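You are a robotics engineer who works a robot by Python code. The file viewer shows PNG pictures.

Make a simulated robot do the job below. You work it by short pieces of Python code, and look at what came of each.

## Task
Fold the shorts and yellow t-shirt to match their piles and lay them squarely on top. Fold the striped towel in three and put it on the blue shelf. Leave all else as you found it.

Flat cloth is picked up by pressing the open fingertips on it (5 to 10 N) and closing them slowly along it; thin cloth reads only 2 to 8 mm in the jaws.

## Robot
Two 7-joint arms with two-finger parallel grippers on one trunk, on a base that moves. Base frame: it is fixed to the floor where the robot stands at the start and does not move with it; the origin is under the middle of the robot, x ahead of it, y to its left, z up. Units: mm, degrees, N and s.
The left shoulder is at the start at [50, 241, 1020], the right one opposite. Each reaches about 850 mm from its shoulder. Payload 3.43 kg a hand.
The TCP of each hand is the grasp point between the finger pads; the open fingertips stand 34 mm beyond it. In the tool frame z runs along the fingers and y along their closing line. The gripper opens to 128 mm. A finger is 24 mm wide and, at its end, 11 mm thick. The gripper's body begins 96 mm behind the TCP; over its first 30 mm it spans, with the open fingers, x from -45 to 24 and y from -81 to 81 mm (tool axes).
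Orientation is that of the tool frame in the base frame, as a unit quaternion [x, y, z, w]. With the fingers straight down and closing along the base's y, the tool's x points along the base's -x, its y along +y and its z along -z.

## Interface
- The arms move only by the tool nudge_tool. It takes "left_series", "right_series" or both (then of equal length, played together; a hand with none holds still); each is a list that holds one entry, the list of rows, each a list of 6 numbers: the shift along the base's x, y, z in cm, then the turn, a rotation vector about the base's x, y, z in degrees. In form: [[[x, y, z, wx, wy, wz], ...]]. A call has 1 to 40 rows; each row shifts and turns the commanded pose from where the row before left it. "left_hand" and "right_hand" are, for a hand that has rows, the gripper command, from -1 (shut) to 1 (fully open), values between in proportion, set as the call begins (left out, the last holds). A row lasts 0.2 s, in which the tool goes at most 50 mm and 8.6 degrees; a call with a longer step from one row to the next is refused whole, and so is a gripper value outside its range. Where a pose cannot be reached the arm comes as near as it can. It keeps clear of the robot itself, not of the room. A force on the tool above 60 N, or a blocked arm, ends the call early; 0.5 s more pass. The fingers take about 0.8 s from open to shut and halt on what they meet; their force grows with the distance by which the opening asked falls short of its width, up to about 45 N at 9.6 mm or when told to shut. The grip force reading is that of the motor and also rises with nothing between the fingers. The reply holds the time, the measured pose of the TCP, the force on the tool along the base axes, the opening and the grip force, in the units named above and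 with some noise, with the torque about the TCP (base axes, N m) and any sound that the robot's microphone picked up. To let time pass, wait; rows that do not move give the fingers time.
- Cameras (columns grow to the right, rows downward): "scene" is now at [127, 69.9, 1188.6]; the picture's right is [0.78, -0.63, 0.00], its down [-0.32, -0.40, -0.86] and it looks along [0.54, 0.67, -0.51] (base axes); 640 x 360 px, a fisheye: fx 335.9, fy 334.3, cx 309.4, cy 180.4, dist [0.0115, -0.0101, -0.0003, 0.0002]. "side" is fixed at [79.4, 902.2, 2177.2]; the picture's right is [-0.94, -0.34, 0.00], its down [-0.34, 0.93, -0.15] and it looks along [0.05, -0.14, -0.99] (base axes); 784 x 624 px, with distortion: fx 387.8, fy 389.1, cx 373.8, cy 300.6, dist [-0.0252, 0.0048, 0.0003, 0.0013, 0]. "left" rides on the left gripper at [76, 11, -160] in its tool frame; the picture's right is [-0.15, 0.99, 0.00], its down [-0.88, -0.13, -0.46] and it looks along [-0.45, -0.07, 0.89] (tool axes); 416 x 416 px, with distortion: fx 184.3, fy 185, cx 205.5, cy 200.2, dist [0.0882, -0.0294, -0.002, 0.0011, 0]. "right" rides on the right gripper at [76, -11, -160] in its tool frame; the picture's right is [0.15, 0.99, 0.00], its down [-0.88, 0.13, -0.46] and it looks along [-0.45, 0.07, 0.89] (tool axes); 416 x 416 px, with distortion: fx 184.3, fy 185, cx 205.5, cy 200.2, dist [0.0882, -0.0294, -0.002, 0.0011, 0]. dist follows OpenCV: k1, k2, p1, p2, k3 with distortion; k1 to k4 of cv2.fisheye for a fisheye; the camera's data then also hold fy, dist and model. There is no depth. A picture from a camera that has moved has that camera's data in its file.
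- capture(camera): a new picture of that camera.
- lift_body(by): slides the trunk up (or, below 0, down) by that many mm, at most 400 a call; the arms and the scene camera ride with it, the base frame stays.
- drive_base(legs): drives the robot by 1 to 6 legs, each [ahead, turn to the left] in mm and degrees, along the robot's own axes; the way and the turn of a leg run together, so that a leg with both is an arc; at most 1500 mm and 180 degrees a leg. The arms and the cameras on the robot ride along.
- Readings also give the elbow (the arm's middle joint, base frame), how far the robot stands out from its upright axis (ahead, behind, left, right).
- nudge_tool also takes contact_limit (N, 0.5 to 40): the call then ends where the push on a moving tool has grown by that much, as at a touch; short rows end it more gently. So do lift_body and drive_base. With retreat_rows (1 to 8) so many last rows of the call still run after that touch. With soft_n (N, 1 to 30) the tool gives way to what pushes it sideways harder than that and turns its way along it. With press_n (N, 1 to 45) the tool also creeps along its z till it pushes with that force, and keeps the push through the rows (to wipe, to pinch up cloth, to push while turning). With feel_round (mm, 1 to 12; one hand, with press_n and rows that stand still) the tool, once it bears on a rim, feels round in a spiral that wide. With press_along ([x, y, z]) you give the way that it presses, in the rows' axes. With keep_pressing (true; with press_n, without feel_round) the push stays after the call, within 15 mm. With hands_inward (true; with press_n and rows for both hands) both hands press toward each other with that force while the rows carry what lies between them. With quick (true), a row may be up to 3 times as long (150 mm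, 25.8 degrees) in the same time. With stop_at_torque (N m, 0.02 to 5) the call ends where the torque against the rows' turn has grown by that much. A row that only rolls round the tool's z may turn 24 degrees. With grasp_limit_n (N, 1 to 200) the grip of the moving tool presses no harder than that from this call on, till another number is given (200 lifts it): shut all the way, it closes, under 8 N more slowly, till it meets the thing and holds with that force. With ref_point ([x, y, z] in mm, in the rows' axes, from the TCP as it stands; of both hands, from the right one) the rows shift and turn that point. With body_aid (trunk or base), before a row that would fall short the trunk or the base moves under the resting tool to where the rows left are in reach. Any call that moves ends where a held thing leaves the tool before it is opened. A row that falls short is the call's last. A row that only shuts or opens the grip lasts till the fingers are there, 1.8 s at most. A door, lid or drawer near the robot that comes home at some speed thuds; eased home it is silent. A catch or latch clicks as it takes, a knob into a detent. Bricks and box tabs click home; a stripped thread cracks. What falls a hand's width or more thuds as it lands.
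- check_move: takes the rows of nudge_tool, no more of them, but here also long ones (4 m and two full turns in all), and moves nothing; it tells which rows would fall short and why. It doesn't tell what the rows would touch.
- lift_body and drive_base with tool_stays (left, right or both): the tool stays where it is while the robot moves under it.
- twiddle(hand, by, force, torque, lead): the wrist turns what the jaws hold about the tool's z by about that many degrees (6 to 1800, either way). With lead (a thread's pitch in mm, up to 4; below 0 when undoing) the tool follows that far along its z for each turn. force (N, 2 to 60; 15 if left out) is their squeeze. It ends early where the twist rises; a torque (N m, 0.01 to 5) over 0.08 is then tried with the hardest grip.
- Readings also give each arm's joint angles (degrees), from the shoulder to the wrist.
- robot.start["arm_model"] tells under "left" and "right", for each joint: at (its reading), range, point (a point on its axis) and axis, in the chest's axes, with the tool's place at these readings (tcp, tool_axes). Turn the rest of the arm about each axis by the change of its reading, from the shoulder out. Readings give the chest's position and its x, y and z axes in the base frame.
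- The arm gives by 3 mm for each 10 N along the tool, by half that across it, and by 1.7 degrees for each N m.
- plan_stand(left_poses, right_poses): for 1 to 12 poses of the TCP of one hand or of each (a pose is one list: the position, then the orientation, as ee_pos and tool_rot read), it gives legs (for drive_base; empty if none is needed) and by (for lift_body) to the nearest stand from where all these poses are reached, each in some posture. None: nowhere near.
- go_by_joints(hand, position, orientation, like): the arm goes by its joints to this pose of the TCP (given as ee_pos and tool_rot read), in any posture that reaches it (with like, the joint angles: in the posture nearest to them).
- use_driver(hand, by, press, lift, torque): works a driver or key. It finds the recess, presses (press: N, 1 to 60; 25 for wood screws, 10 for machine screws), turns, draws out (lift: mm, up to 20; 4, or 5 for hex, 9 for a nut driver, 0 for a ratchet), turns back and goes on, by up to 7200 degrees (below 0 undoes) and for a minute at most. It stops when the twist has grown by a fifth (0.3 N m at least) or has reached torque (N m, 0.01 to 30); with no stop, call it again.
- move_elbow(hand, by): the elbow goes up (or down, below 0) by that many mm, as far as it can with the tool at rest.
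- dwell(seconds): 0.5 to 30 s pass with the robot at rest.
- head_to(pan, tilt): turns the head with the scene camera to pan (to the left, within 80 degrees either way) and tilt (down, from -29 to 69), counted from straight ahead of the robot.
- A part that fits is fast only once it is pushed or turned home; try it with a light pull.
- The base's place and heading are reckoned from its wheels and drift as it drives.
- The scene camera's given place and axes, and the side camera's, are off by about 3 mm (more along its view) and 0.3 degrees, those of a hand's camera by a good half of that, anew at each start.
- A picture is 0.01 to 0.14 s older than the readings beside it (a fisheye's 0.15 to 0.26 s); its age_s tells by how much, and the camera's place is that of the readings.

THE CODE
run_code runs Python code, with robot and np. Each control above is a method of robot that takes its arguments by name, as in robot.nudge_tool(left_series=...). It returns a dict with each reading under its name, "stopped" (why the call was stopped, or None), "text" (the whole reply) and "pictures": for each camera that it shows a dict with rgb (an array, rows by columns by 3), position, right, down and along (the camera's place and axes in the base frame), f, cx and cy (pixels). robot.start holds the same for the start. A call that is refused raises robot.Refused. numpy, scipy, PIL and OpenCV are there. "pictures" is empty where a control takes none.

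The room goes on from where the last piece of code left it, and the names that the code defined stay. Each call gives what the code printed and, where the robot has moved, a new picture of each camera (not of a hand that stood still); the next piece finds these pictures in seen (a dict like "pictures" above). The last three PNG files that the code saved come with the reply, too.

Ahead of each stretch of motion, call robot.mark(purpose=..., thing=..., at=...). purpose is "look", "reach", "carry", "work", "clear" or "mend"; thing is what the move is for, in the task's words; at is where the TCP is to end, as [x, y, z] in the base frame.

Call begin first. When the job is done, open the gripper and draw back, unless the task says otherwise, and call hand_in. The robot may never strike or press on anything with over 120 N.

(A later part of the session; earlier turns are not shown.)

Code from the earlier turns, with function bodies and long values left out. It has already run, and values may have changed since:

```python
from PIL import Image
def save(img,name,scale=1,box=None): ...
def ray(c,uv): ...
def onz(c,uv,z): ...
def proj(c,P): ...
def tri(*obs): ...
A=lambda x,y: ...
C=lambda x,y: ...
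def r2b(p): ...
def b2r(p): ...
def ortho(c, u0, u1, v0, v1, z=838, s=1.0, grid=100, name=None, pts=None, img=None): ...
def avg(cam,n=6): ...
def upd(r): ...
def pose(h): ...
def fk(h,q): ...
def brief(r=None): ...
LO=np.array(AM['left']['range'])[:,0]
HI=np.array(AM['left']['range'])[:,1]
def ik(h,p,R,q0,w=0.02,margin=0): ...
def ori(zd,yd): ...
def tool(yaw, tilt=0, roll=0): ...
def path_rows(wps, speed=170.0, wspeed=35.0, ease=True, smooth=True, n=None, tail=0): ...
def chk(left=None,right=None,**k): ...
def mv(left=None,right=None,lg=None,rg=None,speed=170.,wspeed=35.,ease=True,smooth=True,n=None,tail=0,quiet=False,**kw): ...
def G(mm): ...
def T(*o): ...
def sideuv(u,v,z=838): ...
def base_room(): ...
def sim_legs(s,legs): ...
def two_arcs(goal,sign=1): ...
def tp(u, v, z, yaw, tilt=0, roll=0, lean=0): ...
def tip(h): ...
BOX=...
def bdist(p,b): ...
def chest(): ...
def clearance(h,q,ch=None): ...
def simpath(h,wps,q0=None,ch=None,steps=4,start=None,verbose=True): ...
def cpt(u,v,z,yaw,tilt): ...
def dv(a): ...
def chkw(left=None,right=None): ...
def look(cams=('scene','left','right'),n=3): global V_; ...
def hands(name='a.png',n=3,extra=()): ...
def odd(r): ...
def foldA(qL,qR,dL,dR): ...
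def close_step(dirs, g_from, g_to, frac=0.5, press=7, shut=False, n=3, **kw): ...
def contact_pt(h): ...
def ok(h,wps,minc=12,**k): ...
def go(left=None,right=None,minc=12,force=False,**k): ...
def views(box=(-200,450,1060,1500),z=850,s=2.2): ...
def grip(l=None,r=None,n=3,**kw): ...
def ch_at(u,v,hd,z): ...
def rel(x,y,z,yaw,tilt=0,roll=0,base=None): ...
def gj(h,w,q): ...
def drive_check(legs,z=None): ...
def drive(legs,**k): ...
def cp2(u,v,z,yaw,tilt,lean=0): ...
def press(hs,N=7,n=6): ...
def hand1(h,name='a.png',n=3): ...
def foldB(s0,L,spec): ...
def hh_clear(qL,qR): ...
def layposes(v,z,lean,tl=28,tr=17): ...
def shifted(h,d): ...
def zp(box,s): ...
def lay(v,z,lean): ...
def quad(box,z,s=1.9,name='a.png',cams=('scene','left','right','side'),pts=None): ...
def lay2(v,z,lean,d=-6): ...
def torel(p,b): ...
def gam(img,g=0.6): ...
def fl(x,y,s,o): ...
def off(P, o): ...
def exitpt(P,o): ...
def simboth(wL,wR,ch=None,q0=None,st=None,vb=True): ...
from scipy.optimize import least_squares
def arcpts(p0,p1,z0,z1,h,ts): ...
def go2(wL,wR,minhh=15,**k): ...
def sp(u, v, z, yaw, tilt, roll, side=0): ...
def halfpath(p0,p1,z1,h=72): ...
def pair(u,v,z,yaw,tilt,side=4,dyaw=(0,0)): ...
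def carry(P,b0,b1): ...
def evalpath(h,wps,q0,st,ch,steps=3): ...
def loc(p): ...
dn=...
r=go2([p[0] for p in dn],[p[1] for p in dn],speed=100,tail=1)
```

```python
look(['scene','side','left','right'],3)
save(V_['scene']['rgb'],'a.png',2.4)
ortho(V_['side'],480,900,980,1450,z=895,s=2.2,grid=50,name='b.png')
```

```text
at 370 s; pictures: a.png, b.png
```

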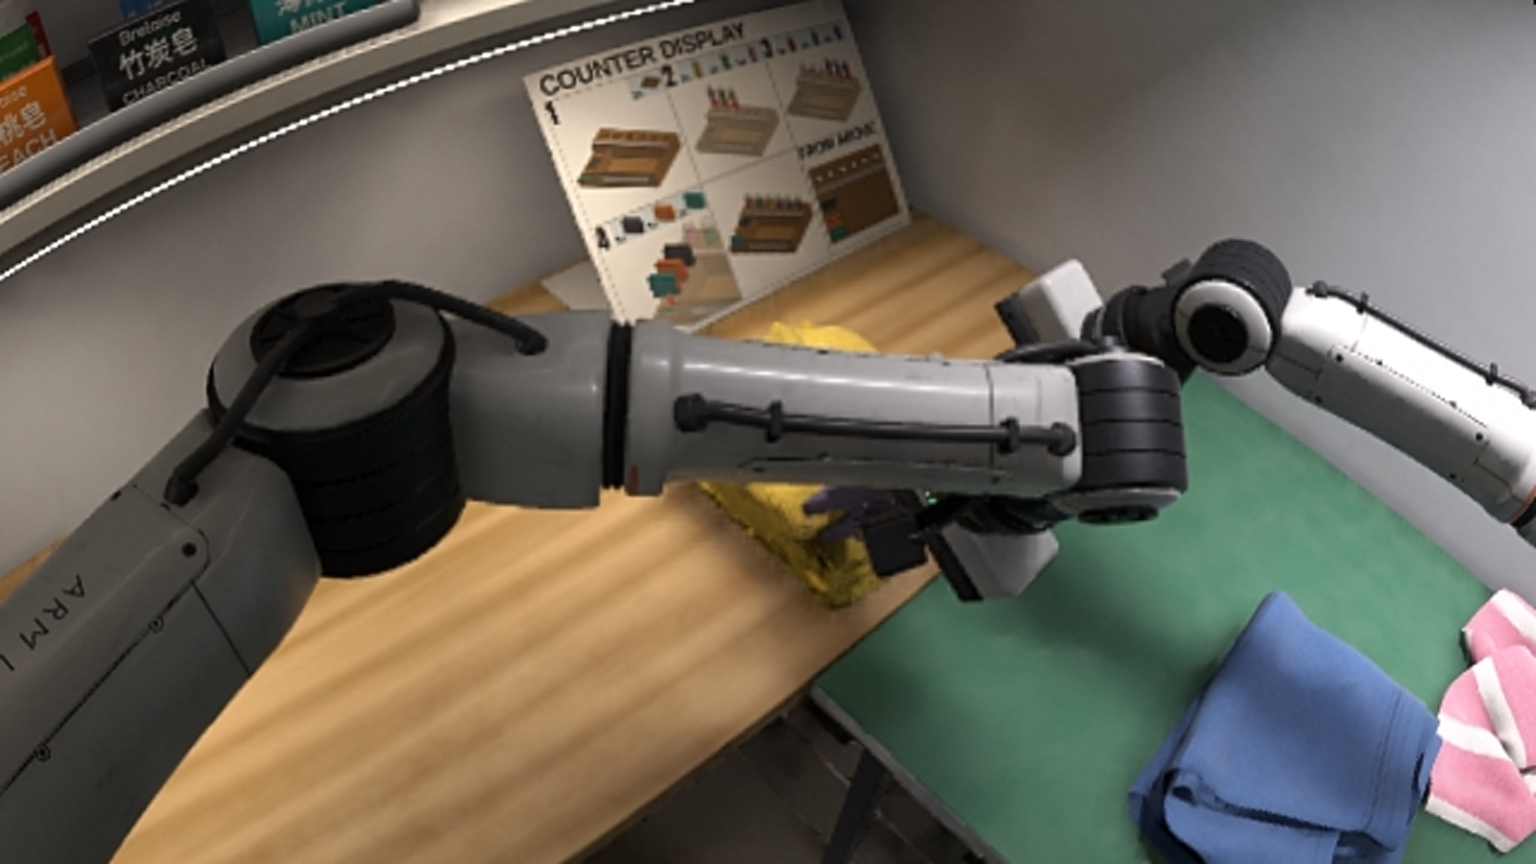

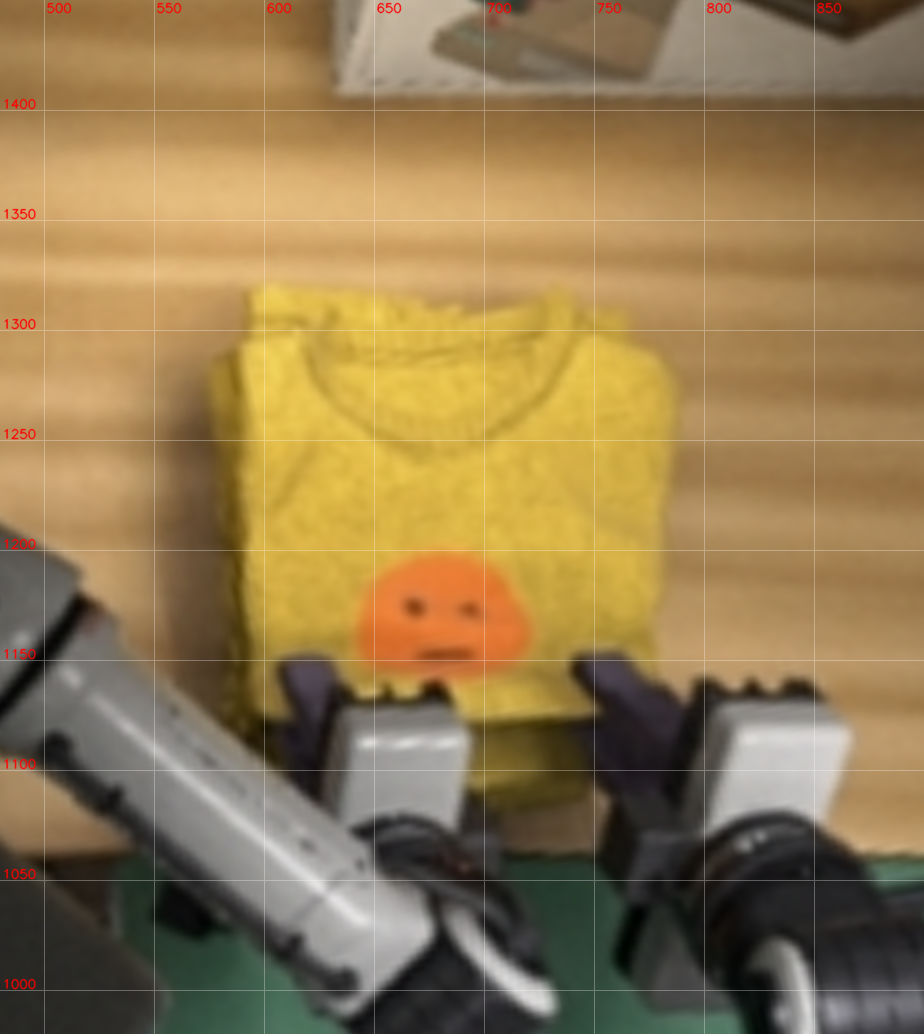

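```python
W=[pair(670,1137,917,91,36,3),pair(670,1118,922,91,29,3),pair(670,1095,940,91,19,3),pair(670,1075,1000,91,10,3)]
wL=[w[0] for w in W]; wR=[w[1] for w in W]
simboth(wL,wR); chkw(wL,wR)
```

```text
left q [  83  -17  -98   70   56 -102   38] err 0.0 elb [ 348. 1140. 1178.] (130, 'green', 'body')
right q [ 72  54 -80 100  77 -50 -83] err 0.0 elb [ 764.  680. 1157.] (130, 'green', 'body')
   hh 35.0 dist 116
left q [  83  -16  -94   72   59 -102   37] err 0.0 elb [ 344. 1148. 1179.] (134, 'green', 'body')
right q [ 75  53 -81 100  81 -59 -83] err 0.0 elb [ 766.  689. 1168.] (134, 'green', 'body')
   hh 37.0 dist 116
left q [  83  -13  -87   73   65 -101   34] err 0.0 elb [ 336. 1160. 1183.] (141, 'shelf', 'elbow')
right q [ 81  50 -82  97  85 -73 -83] err 0.0 elb [ 767.  709. 1186.] (159, 'green', 'body')
   hh 39.0 dist 116
left q [  87  -12  -77   73   73 -105   31] err 0.0 elb [ 333. 1166. 1206.] (134, 'shelf', 'elbow')
right q [ 90  46 -81  92  92 -89 -83] err 0.0 elb [ 766.  733. 1218.] (205, 'green', 'body')
   hh 40.0 dist 116
every row is in reach
at 370 s; pictures: scene, side
```

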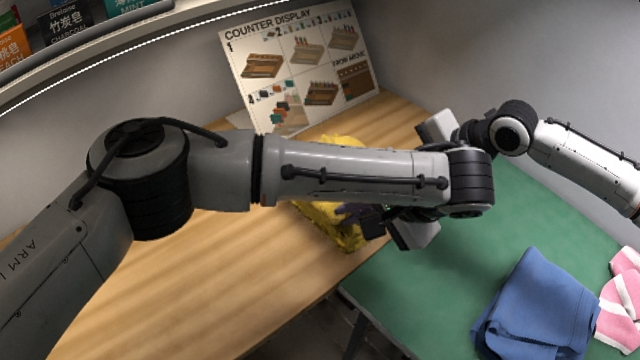

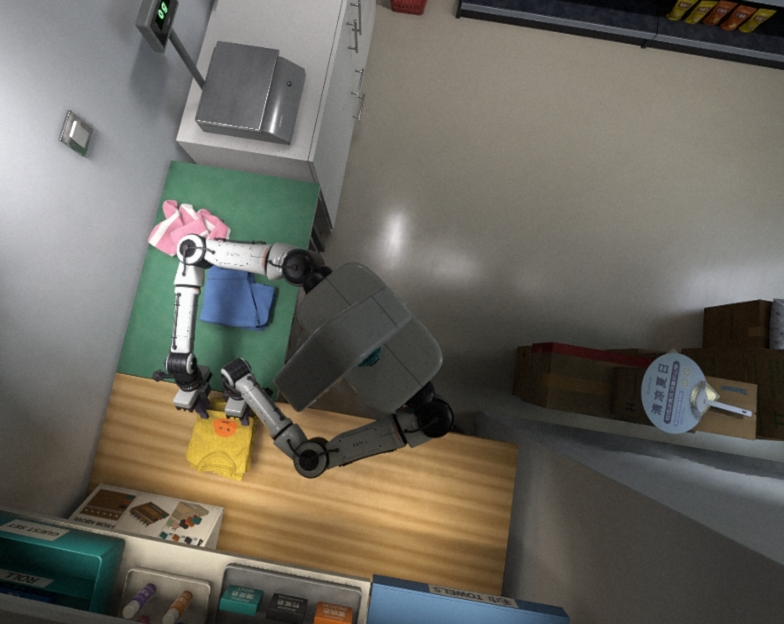

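```python
robot.mark(purpose='clear',thing='yellow t-shirt',at=W[2][0][0].tolist())
grip(l=24,r=24,n=3)
W=[pair(670,1127,920,91,33,3),pair(670,1108,926,91,25,3),pair(670,1085,950,91,15,3)]
r=go2([w[0] for w in W],[w[1] for w in W],speed=60,wspeed=20)
hands(extra=('side','scene'))
ortho(V_['side'],480,900,980,1450,z=895,s=2.2,grid=50,name='b.png')
```

```text
hh 36.0
left sim: err 0.0 clear (136, 'green', 'body') q [  84  -12  -84   74   67 -101   33]
right sim: err 0.0 clear (136, 'green', 'body') q [ 83  49 -82  95  87 -78 -83]
every row is in reach
left room [ 604.4 1074.7  983.1] tip [ 605.9 1083.4  950.3] z [ 0.04  0.26 -0.97] y [-0.03  0.97  0.26] F [-0.6, 1.1, 0.3] gap 24.5 gf 0.1 
    q [83.2, -12.4, -83.3, 73.5, 67.1, -101.8, 32.6] elb [ 335. 1162. 1183.]
right room [ 735.8 1077.8  983. ] tip [ 733.9 1086.7  950.2] z [-0.06  0.26 -0.96] y [ 0.01 -0.97 -0.26] F [0.7, 0.2, 1.2] gap 23.8 gf 0.1 
    q [82.8, 48.7, -81.1, 95.0, 87.1, -78.6, -83.8] elb [ 767.  717. 1192.]
base room [239.  797.4] hd 51.1 chest z 1216.1 out [580.0, 280.0, 300.0, 530.0] stopped None t 378.4
at 378 s; pictures: scene, right, left, side, a.png, b.png
```

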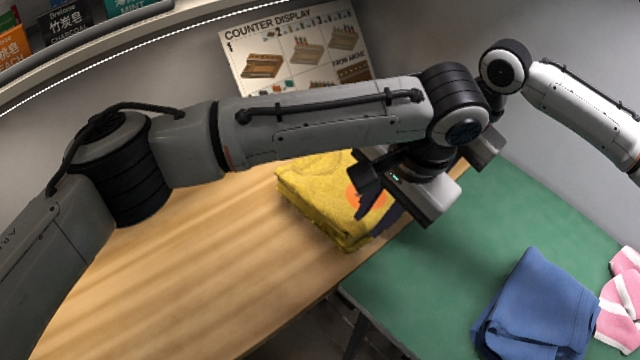

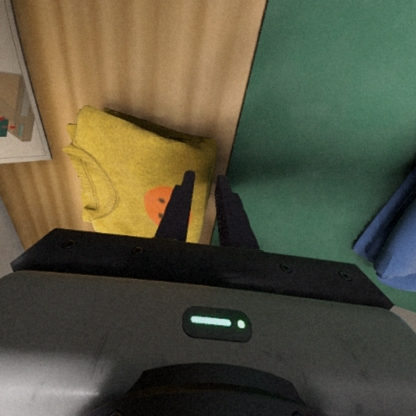

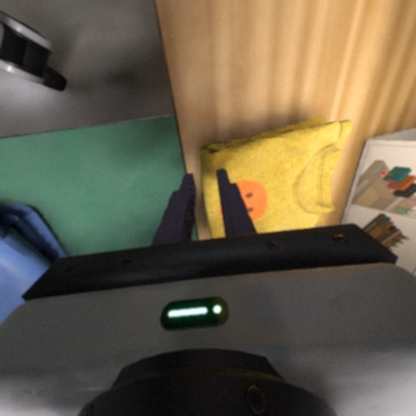

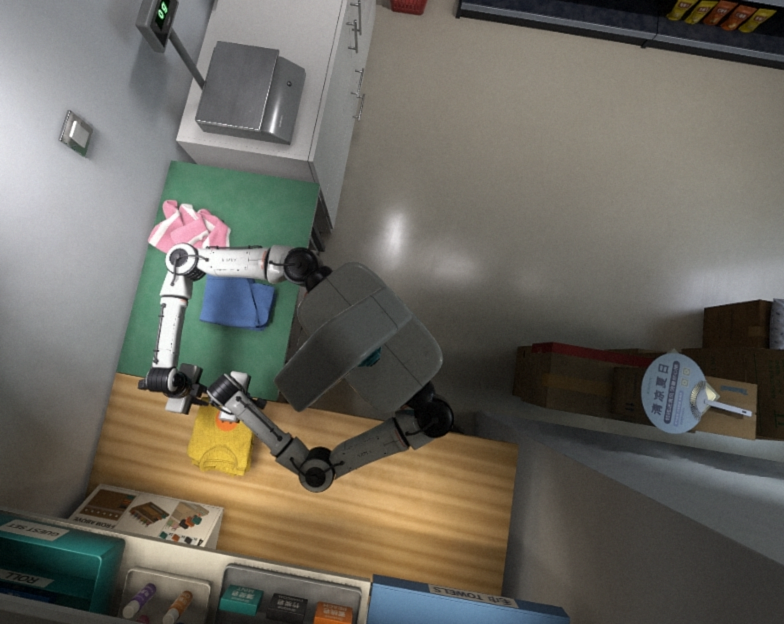

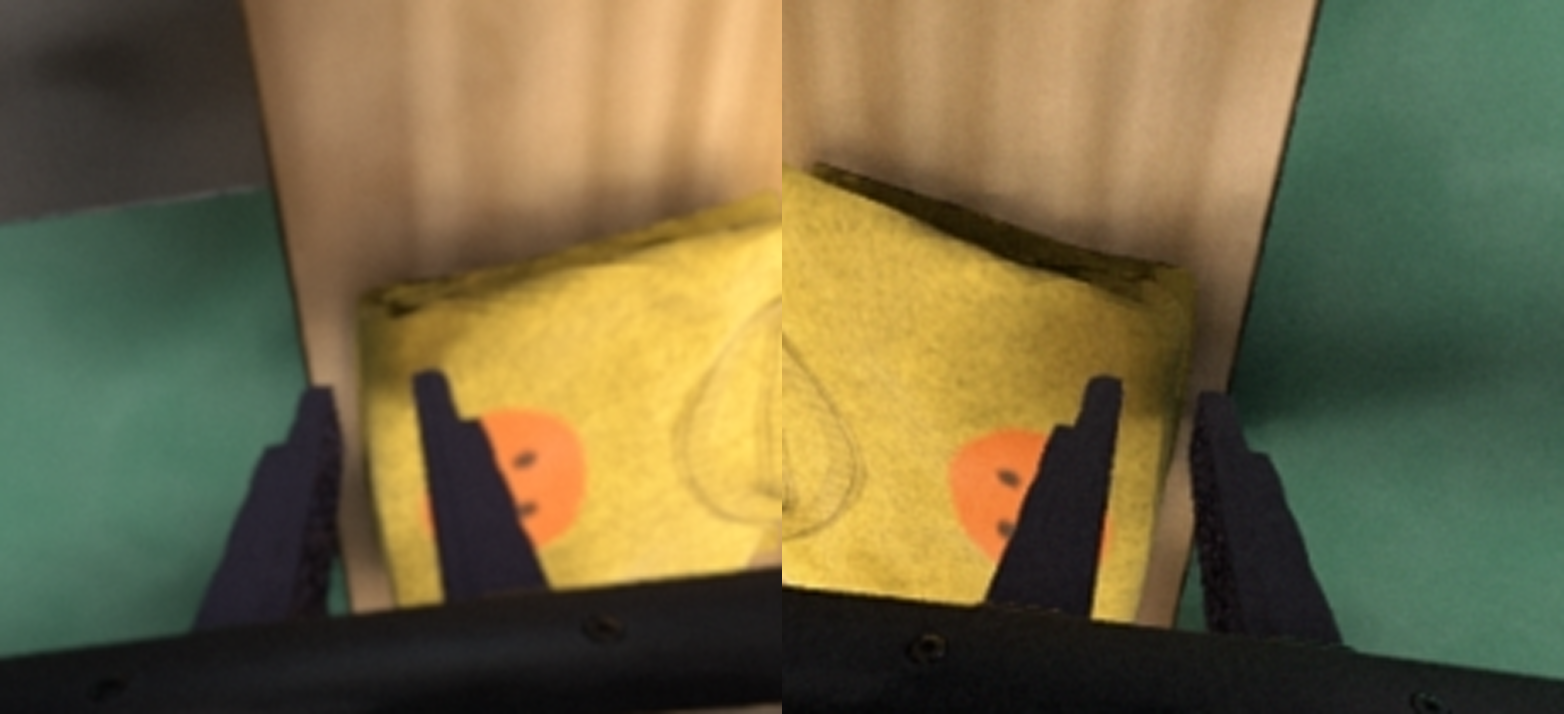

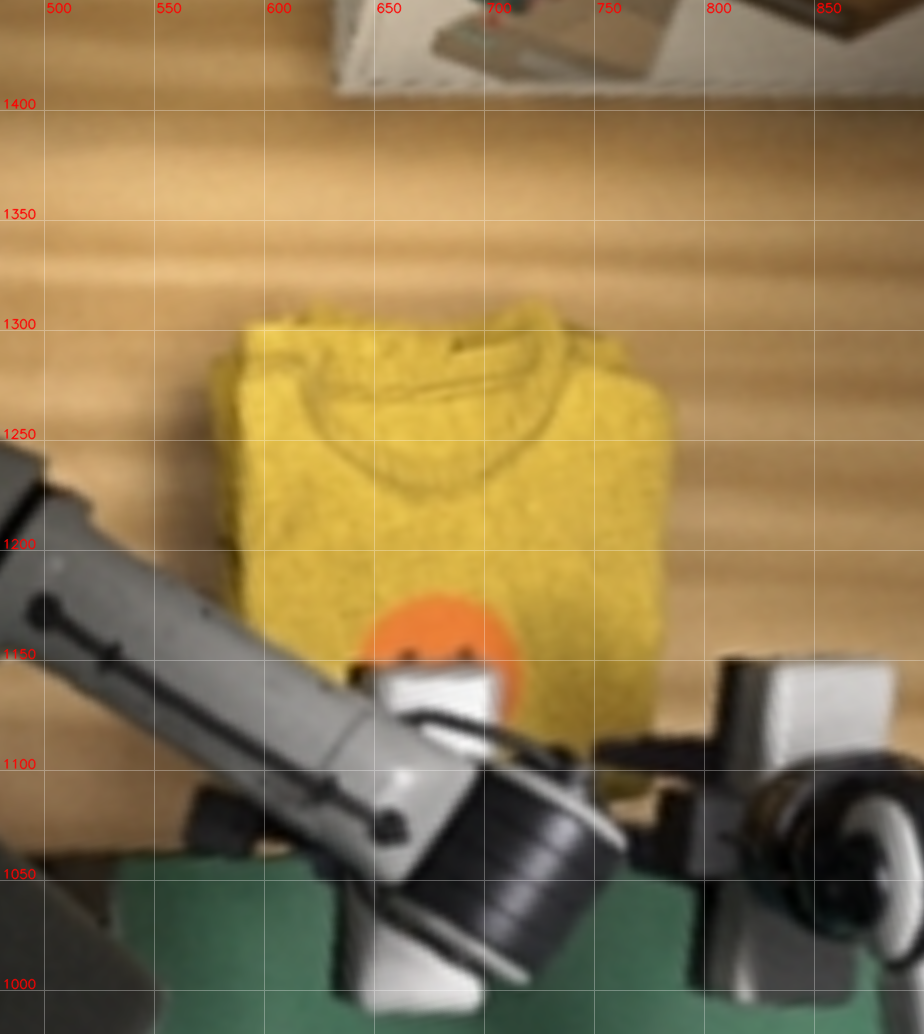

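```python
look(['scene','side','left','right'],4)
a=ortho(V_['left'],540,820,1050,1360,z=903,s=2.5,grid=50)
b=ortho(V_['right'],540,820,1050,1360,z=903,s=2.5,grid=50)
Image.fromarray(np.hstack([a,b])).save('a.png')
save(gam(V_['scene']['rgb'],0.8),'b.png',7,(255,130,415,270))
ortho(V_['side'],700,1180,380,740,z=850,s=2.6,grid=50,name='c.png')
```

```text
at 378 s; pictures: a.png, b.png, c.png
```

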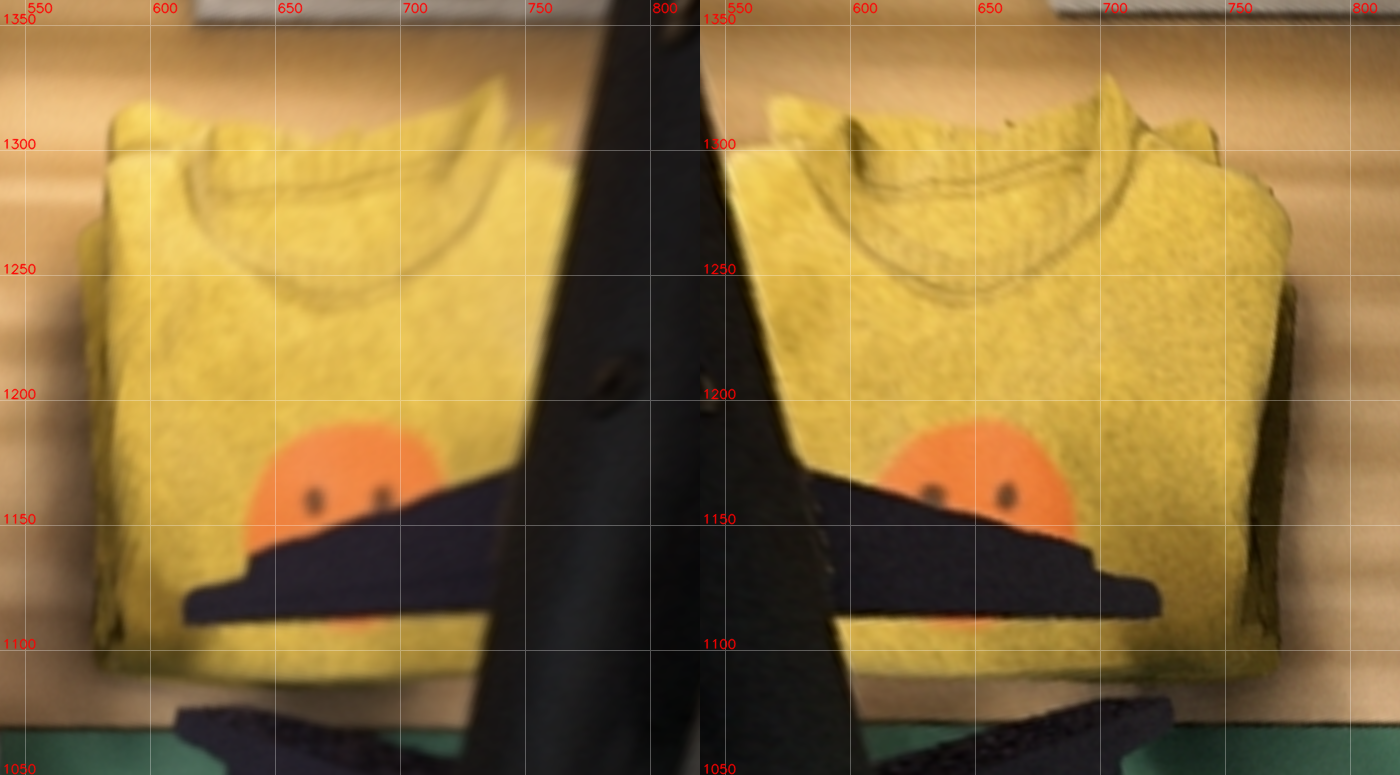

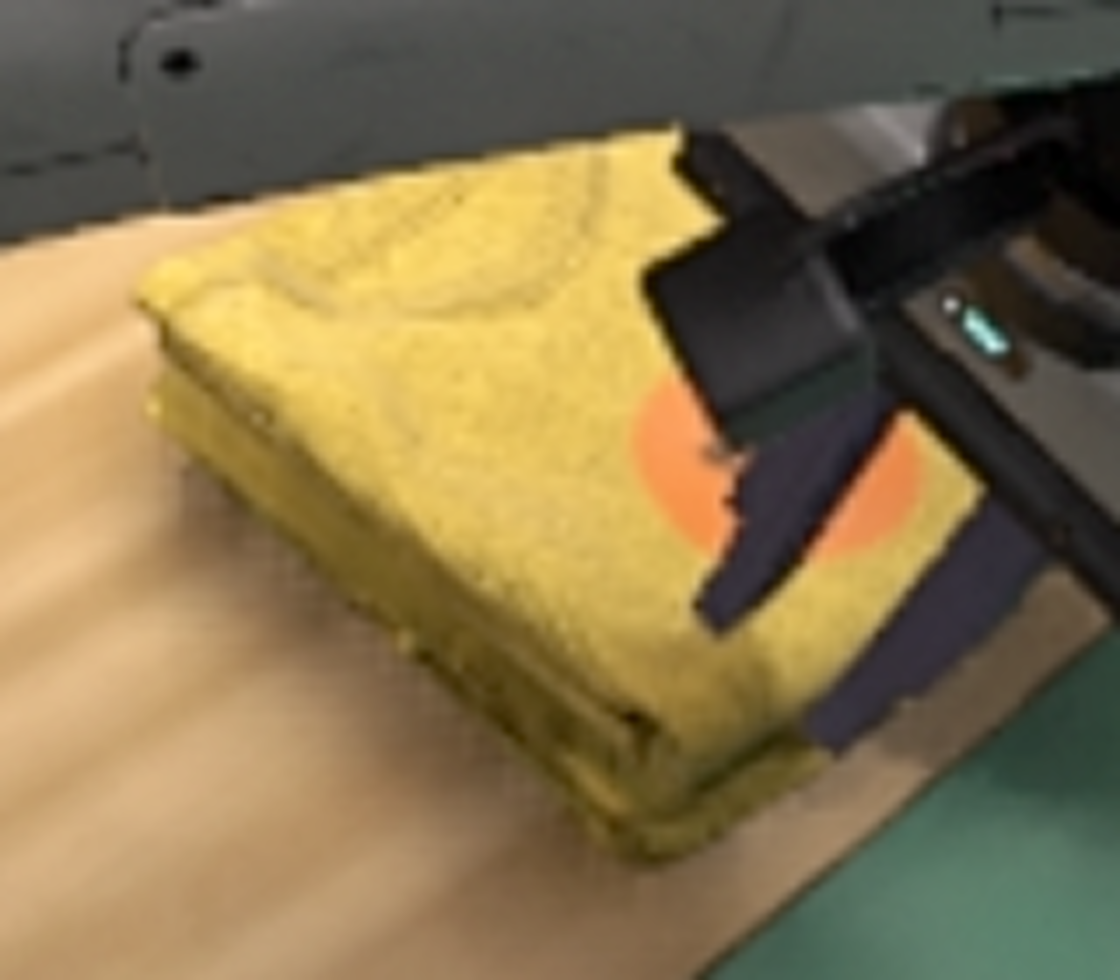

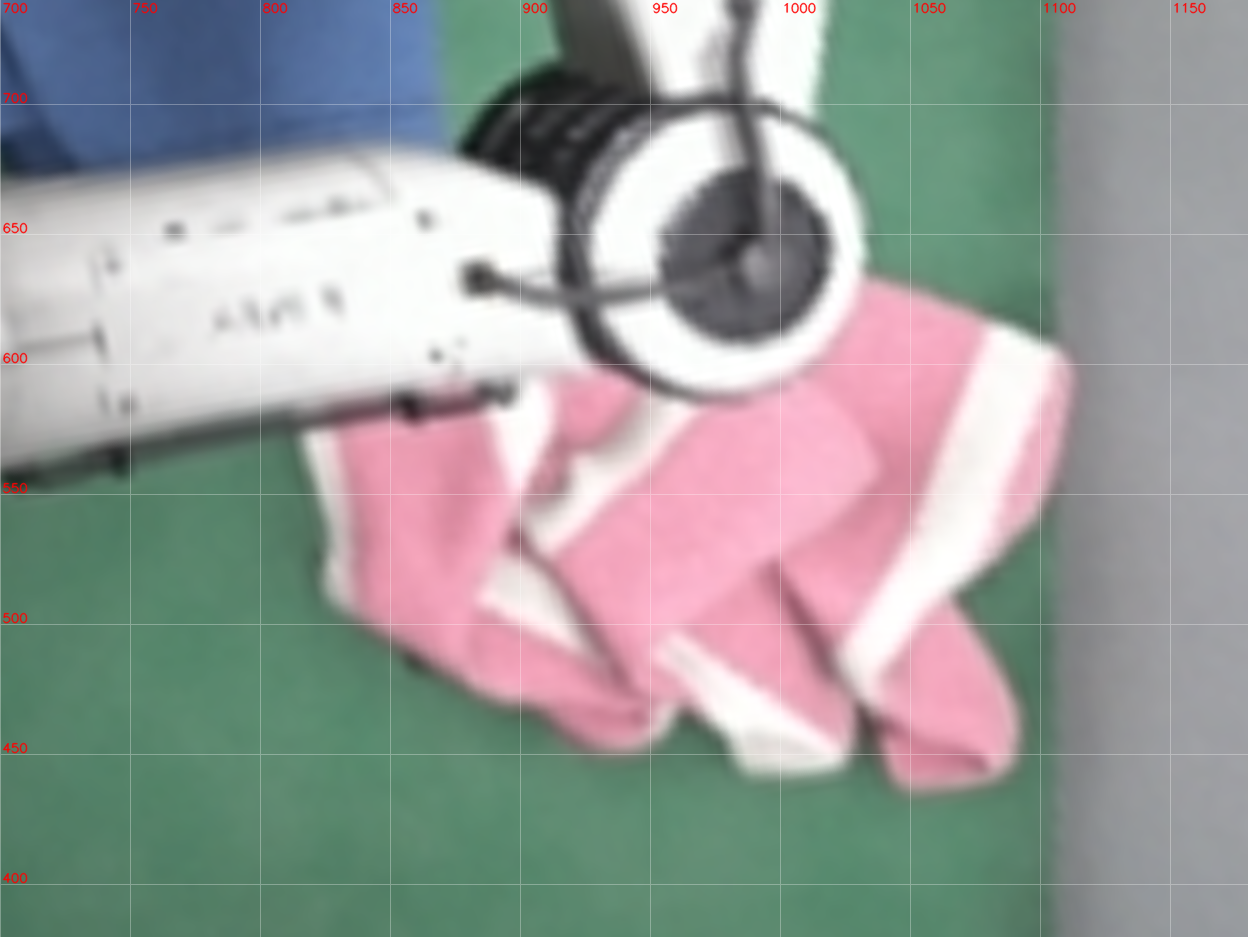

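```python
S0=robot.start['pictures']['side']
ortho(S0,700,1180,380,740,z=850,s=2.6,grid=50,name='a.png')
print(BOX)
print(LO,HI)
for legs in ([[-80,-55]],[[-60,-50]],[[-100,-45]],[[-40,-50]]): drive_check(legs)
```

```text
{'shelf': ([-280, 1360, 1198], [1115, 1660, 1242]), 'goods': ([165, 1370, 1242], [1115, 1660, 1350]), 'upshelf': ([-280, 1360, 1545], [1115, 1660, 1620]), 'lwall': ([-1500, 1060, 0], [-345, 1700, 2500]), 'bwall': ([-400, 1640, 0], [1200, 1800, 2500]), 'rwall': ([1120, -1000, 0], [1300, 1800, 2500]), 'bench': ([-278, 1075, 800], [1113, 1635, 843]), 'green': ([543, 285, 800], [1113, 1075, 843]), 'card': ([645, 1430, 843], [1080, 1640, 1160]), 'cartons': ([-1200, 650, 0], [-420, 1010, 1100]), 'scale': ([600, -200, 0], [1115, 260, 1000])}
[ -66.  -23. -147.    2. -164. -115. -172.] [170. 147. 147. 144. 164. 115. 172.]
drive to [168. 767.  -4.] arms (157, 'shelf', 'elbow', 'left') body 31
drive to [187. 772.   1.] arms (154, 'shelf', 'elbow', 'left') body 28
drive to [153. 751.   6.] arms (156, 'shelf', 'elbow', 'left') body 39
drive to [204. 780.   1.] arms (152, 'shelf', 'elbow', 'left') body 21
at 378 s; pictures: a.png
```

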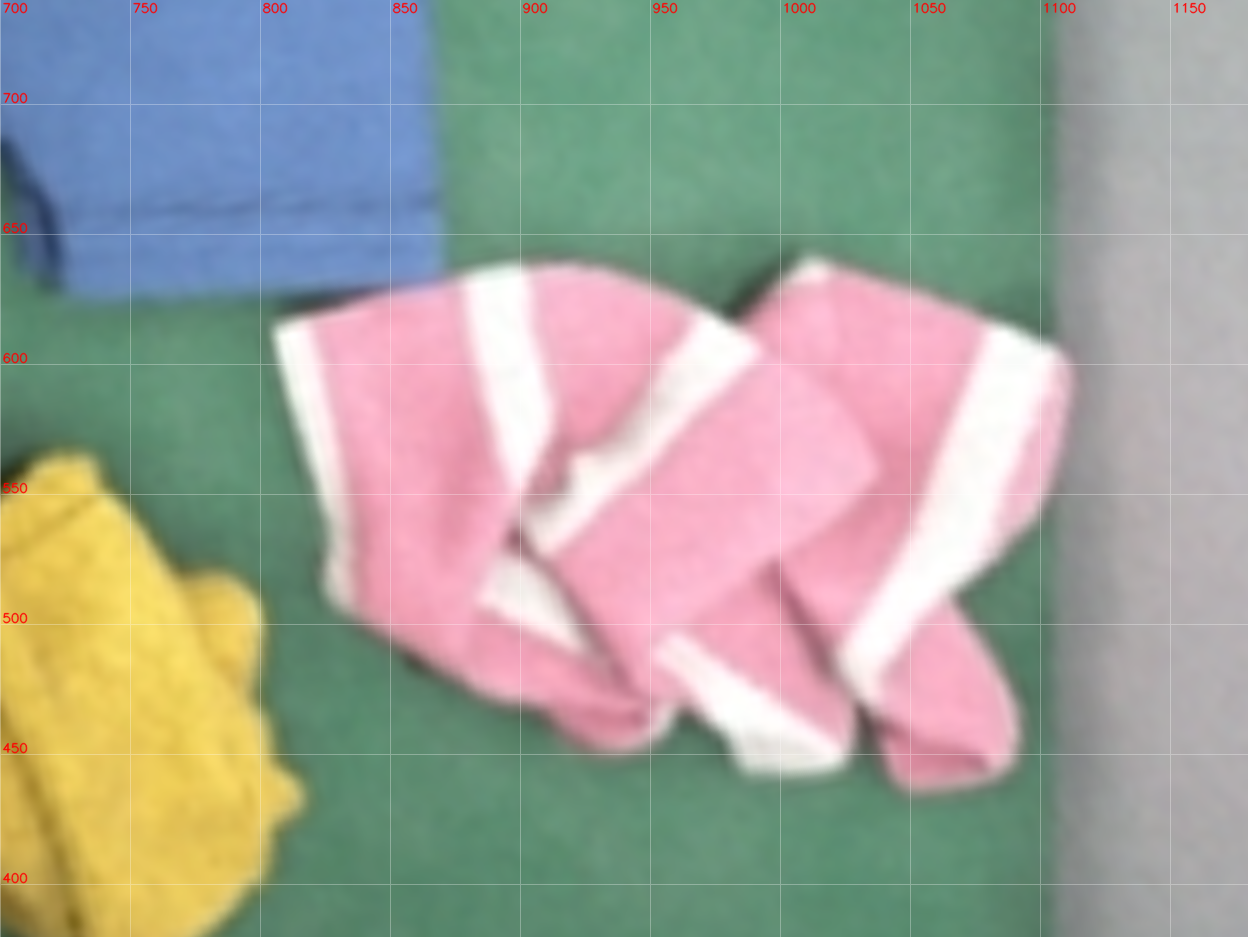

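```python
wL=[rel(460,-20,1020,25,8,90),rel(450,150,1040,20,4,90)]
wR=[rel(500,-215,1020,60,10,-55),rel(420,-240,1060,80,25,0)]
print([b2r(w[0]).round() for w in wL+wR])
qL,qR=simboth(wL,wR); chkw(wL,wR)
s=base_room(); goal=np.array([225,630,-8])
for a1 in (-10,-20,-30):
    f=lambda x:(sim_legs(s,[[x[0],a1],[x[1],goal[2]-s[2]-a1]])-goal)[:2]
    x=least_squares(f,[-250,170]).x; legs=[[x[0],a1],[x[1],goal[2]-s[2]-a1]]; print(np.round(legs),sim_legs(s,legs[:1]).round()); drive_check(legs)
ch=ch_at(*goal,1216)
P0=carry(wL[-1],s,goal)
simpath('left',[tp(822,592,930,17,4,90),tp(822,592,842,17,4,90)],q0=qL,start=P0,ch=ch)
```

```text
[array([ 542., 1138., 1054.]), array([ 404., 1240., 1074.]), array([ 722., 1046., 1053.]), array([ 699.,  963., 1091.])]
left q [  88    4  -74   86   78 -107   13] err 0.0 elb [ 272. 1230. 1209.] (70, 'shelf', 'elbow')
right q [ 91  49 -79  97  94 -92 -66] err 0.0 elb [ 768.  715. 1224.] (224, 'green', 'body')
   hh 109.0 dist 189
left q [  85   34  -67  104   87 -111   -2] err 0.0 elb [ 126. 1291. 1201.] (9, 'shelf', 'elbow')
right q [ 90  71 -73 111 111 -86 -37] err 0.0 elb [ 758.  599. 1222.] (257, 'shelf', 'body')
   hh 327.0 dist 390
every row is in reach
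[[-318.  -10.]
 [ 222.  -49.]] [ 19. 569.  41.]
drive to [225. 630.  -8.] arms (54, 'scale', 'body', 'right') body 65
[[-329.  -20.]
 [ 242.  -39.]] [ -7. 583.  31.]
drive to [225. 630.  -8.] arms (54, 'scale', 'body', 'right') body 66
[[-338.  -30.]
 [ 260.  -29.]] [-31. 601.  21.]
drive to [225. 630.  -8.] arms (54, 'scale', 'body', 'right') body 67
left q [ 82   3 -77  51  72 -94 -19] err 0.0 elb [ 613.  818. 1179.] (211, 'green', 'body')
left q [ 75   2 -80  46  69 -85 -21] err 0.0 elb [ 604.  809. 1138.] (123, 'green', 'body')
at 378 s; pictures: scene, side
```

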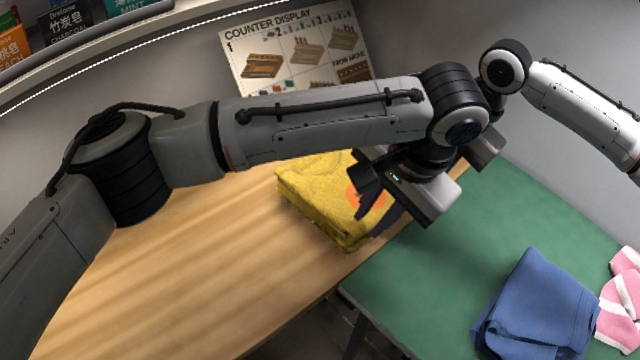

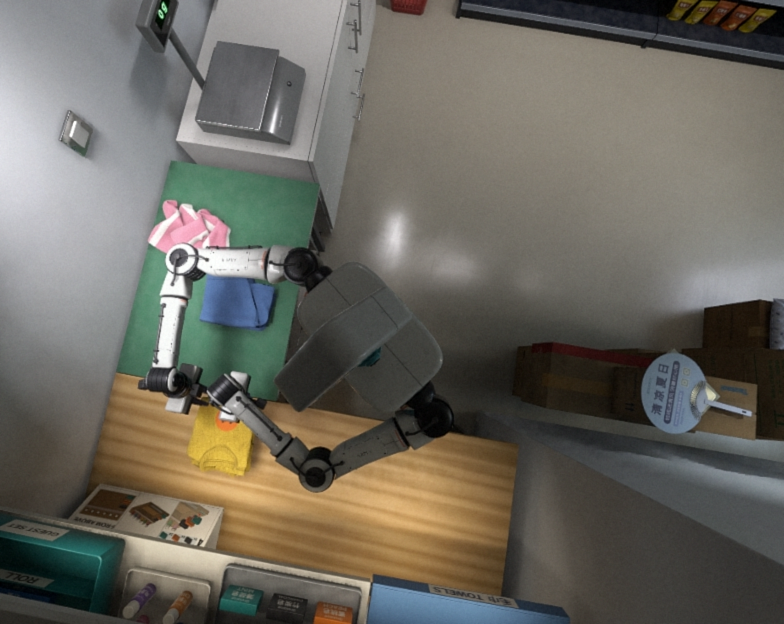

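```python
wL=[rel(450,-70,1030,35,8,90)]; wR=[rel(490,-215,1050,85,15,0)]
robot.mark(purpose='clear',thing='yellow t-shirt',at=wL[-1][0].tolist())
r=go2(wL,wR,lg=G(40),rg=G(50),quiet=True)
if r is not None:
    robot.mark(purpose='reach',thing='striped towel',at=r2b([822,592,876]).tolist())
    drive([[-318,-10],[222,-49]])
    look(['scene','side'],4)
    save(V_['scene']['rgb'],'a.png',2.4)
    ortho(V_['side'],480,900,980,1450,z=905,s=2.2,grid=50,name='b.png')
```

```text
hh 50.0
left sim: err 0.0 clear (108, 'shelf', 'elbow') q [  89   -6  -74   76   77 -109   24]
right sim: err 0.0 clear (229, 'green', 'body') q [ 93  51 -77  94 103 -94 -40]
every row is in reach
drive to [225. 630.  -8.] arms (135, 'shelf', 'elbow', 'left') body 65
left room [ 659.7  499.1 1064.1] tip [ 663.8  501.3 1030.4] z [ 0.12  0.07 -0.99] y [0.88 0.46 0.14] F [0.4, 0.6, 0.0] gap 40.3 gf 0.0 
    q [97.1, -4.4, -82.9, 75.8, 88.0, -101.5, 24.4] elb [ 600.  779. 1254.]
right room [ 682.8  344.2 1082.8] tip [ 684.7  352.8 1050. ] z [ 0.06  0.25 -0.97] y [-0.98  0.21 -0.  ] F [-1.3, 0.2, 2.2] gap 49.7 gf 0.1 
    q [93.3, 51.0, -77.1, 93.8, 103.1, -93.7, -39.8] elb [ 426.  128. 1230.]
base room [224.7 623.8] hd -6.7 chest z 1213.9 out [550.0, 280.0, 300.0, 540.0] stopped None t 385.5
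at 385 s; pictures: scene, right, left, side, a.png, b.png
```

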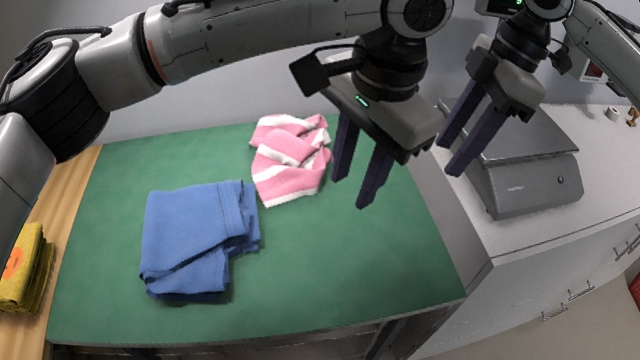

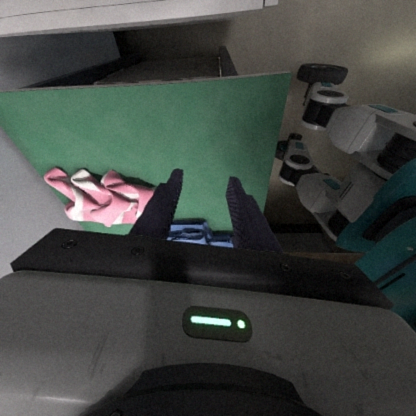

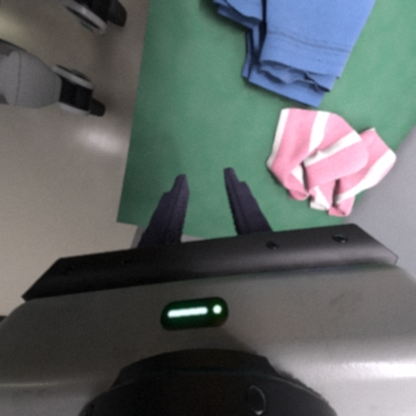

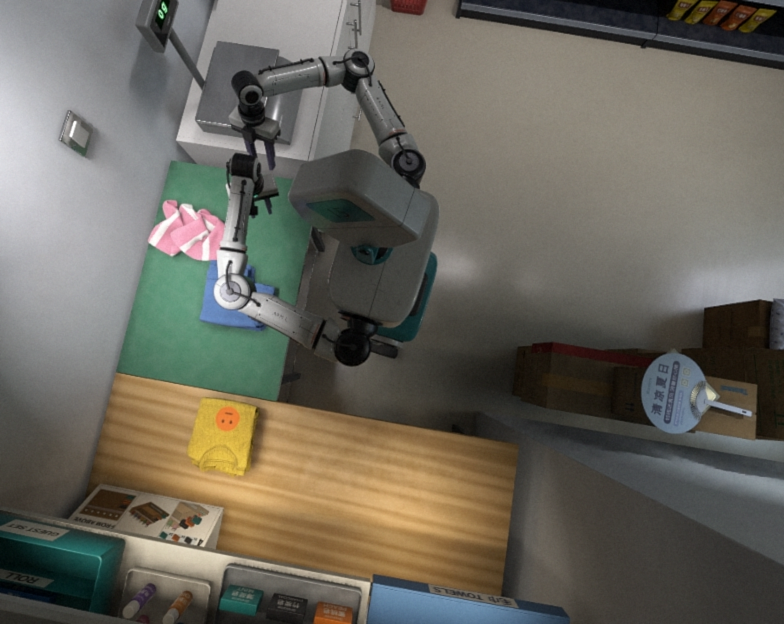

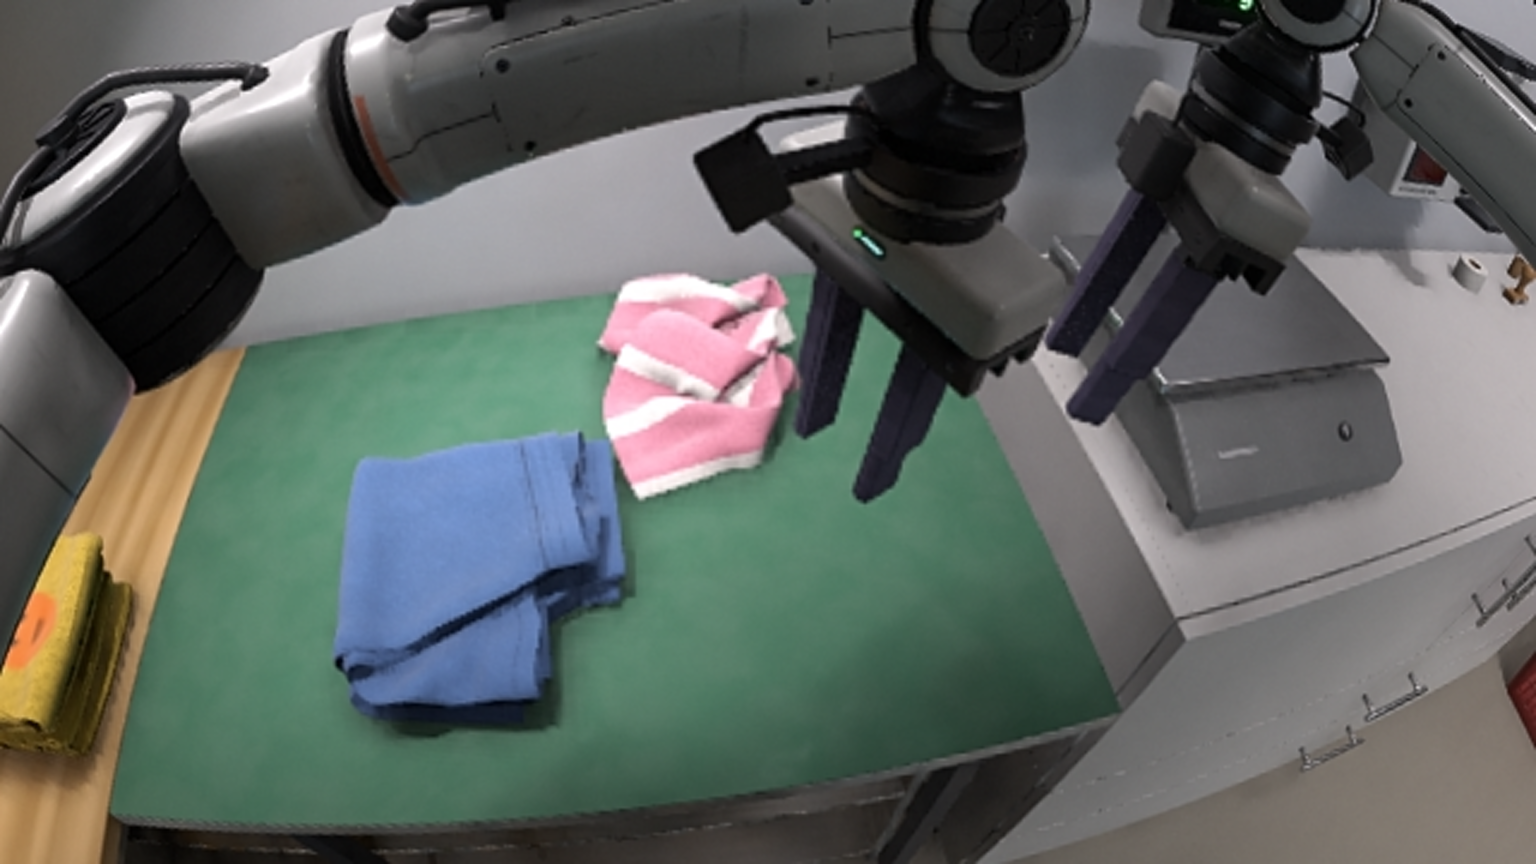

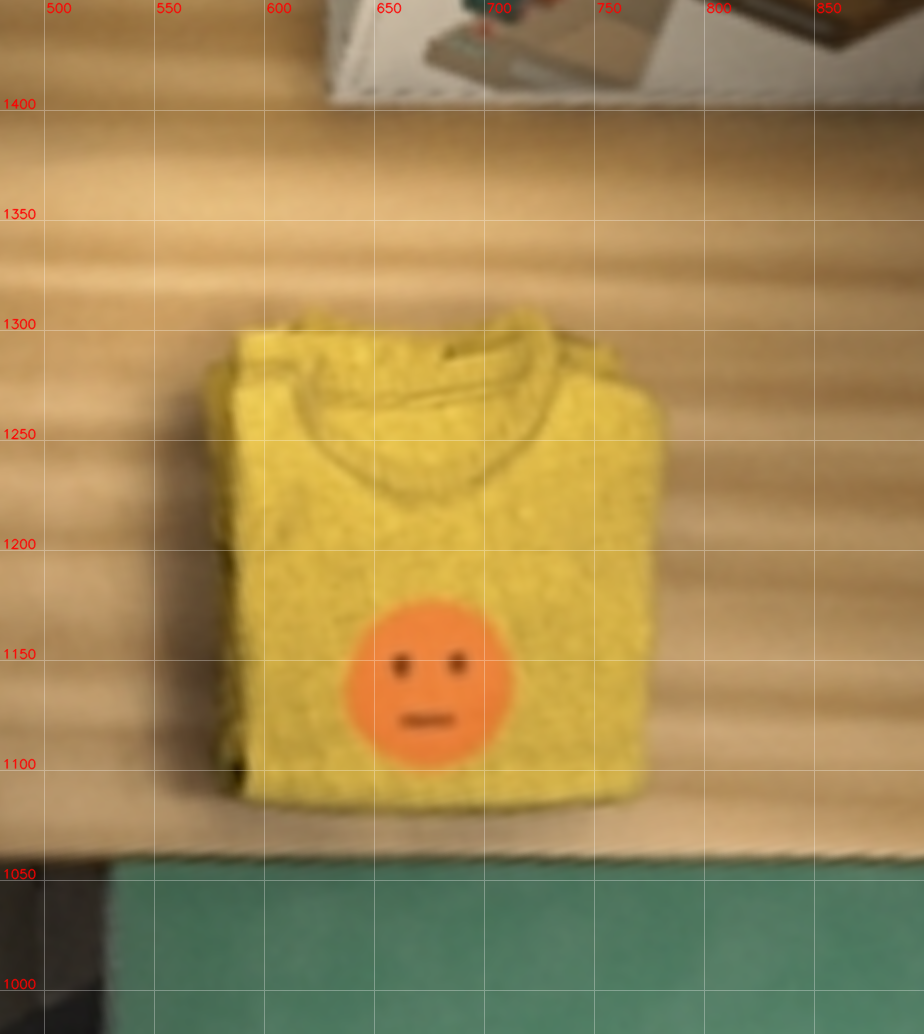

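```python
look(['scene','side','left'],4)
a=ortho(S0,540,820,1050,1360,z=895,s=2.5,grid=50); b=ortho(V_['side'],540,820,1050,1360,z=915,s=2.5,grid=50)
Image.fromarray(np.hstack([a,b])).save('a.png')
a=ortho(V_['scene'],740,960,460,700,z=842,s=3.2,grid=20); b=ortho(V_['left'],740,960,460,700,z=842,s=3.2,grid=20)
Image.fromarray(np.hstack([a,b])).save('b.png')
```

```text
at 385 s; pictures: a.png, b.png
```

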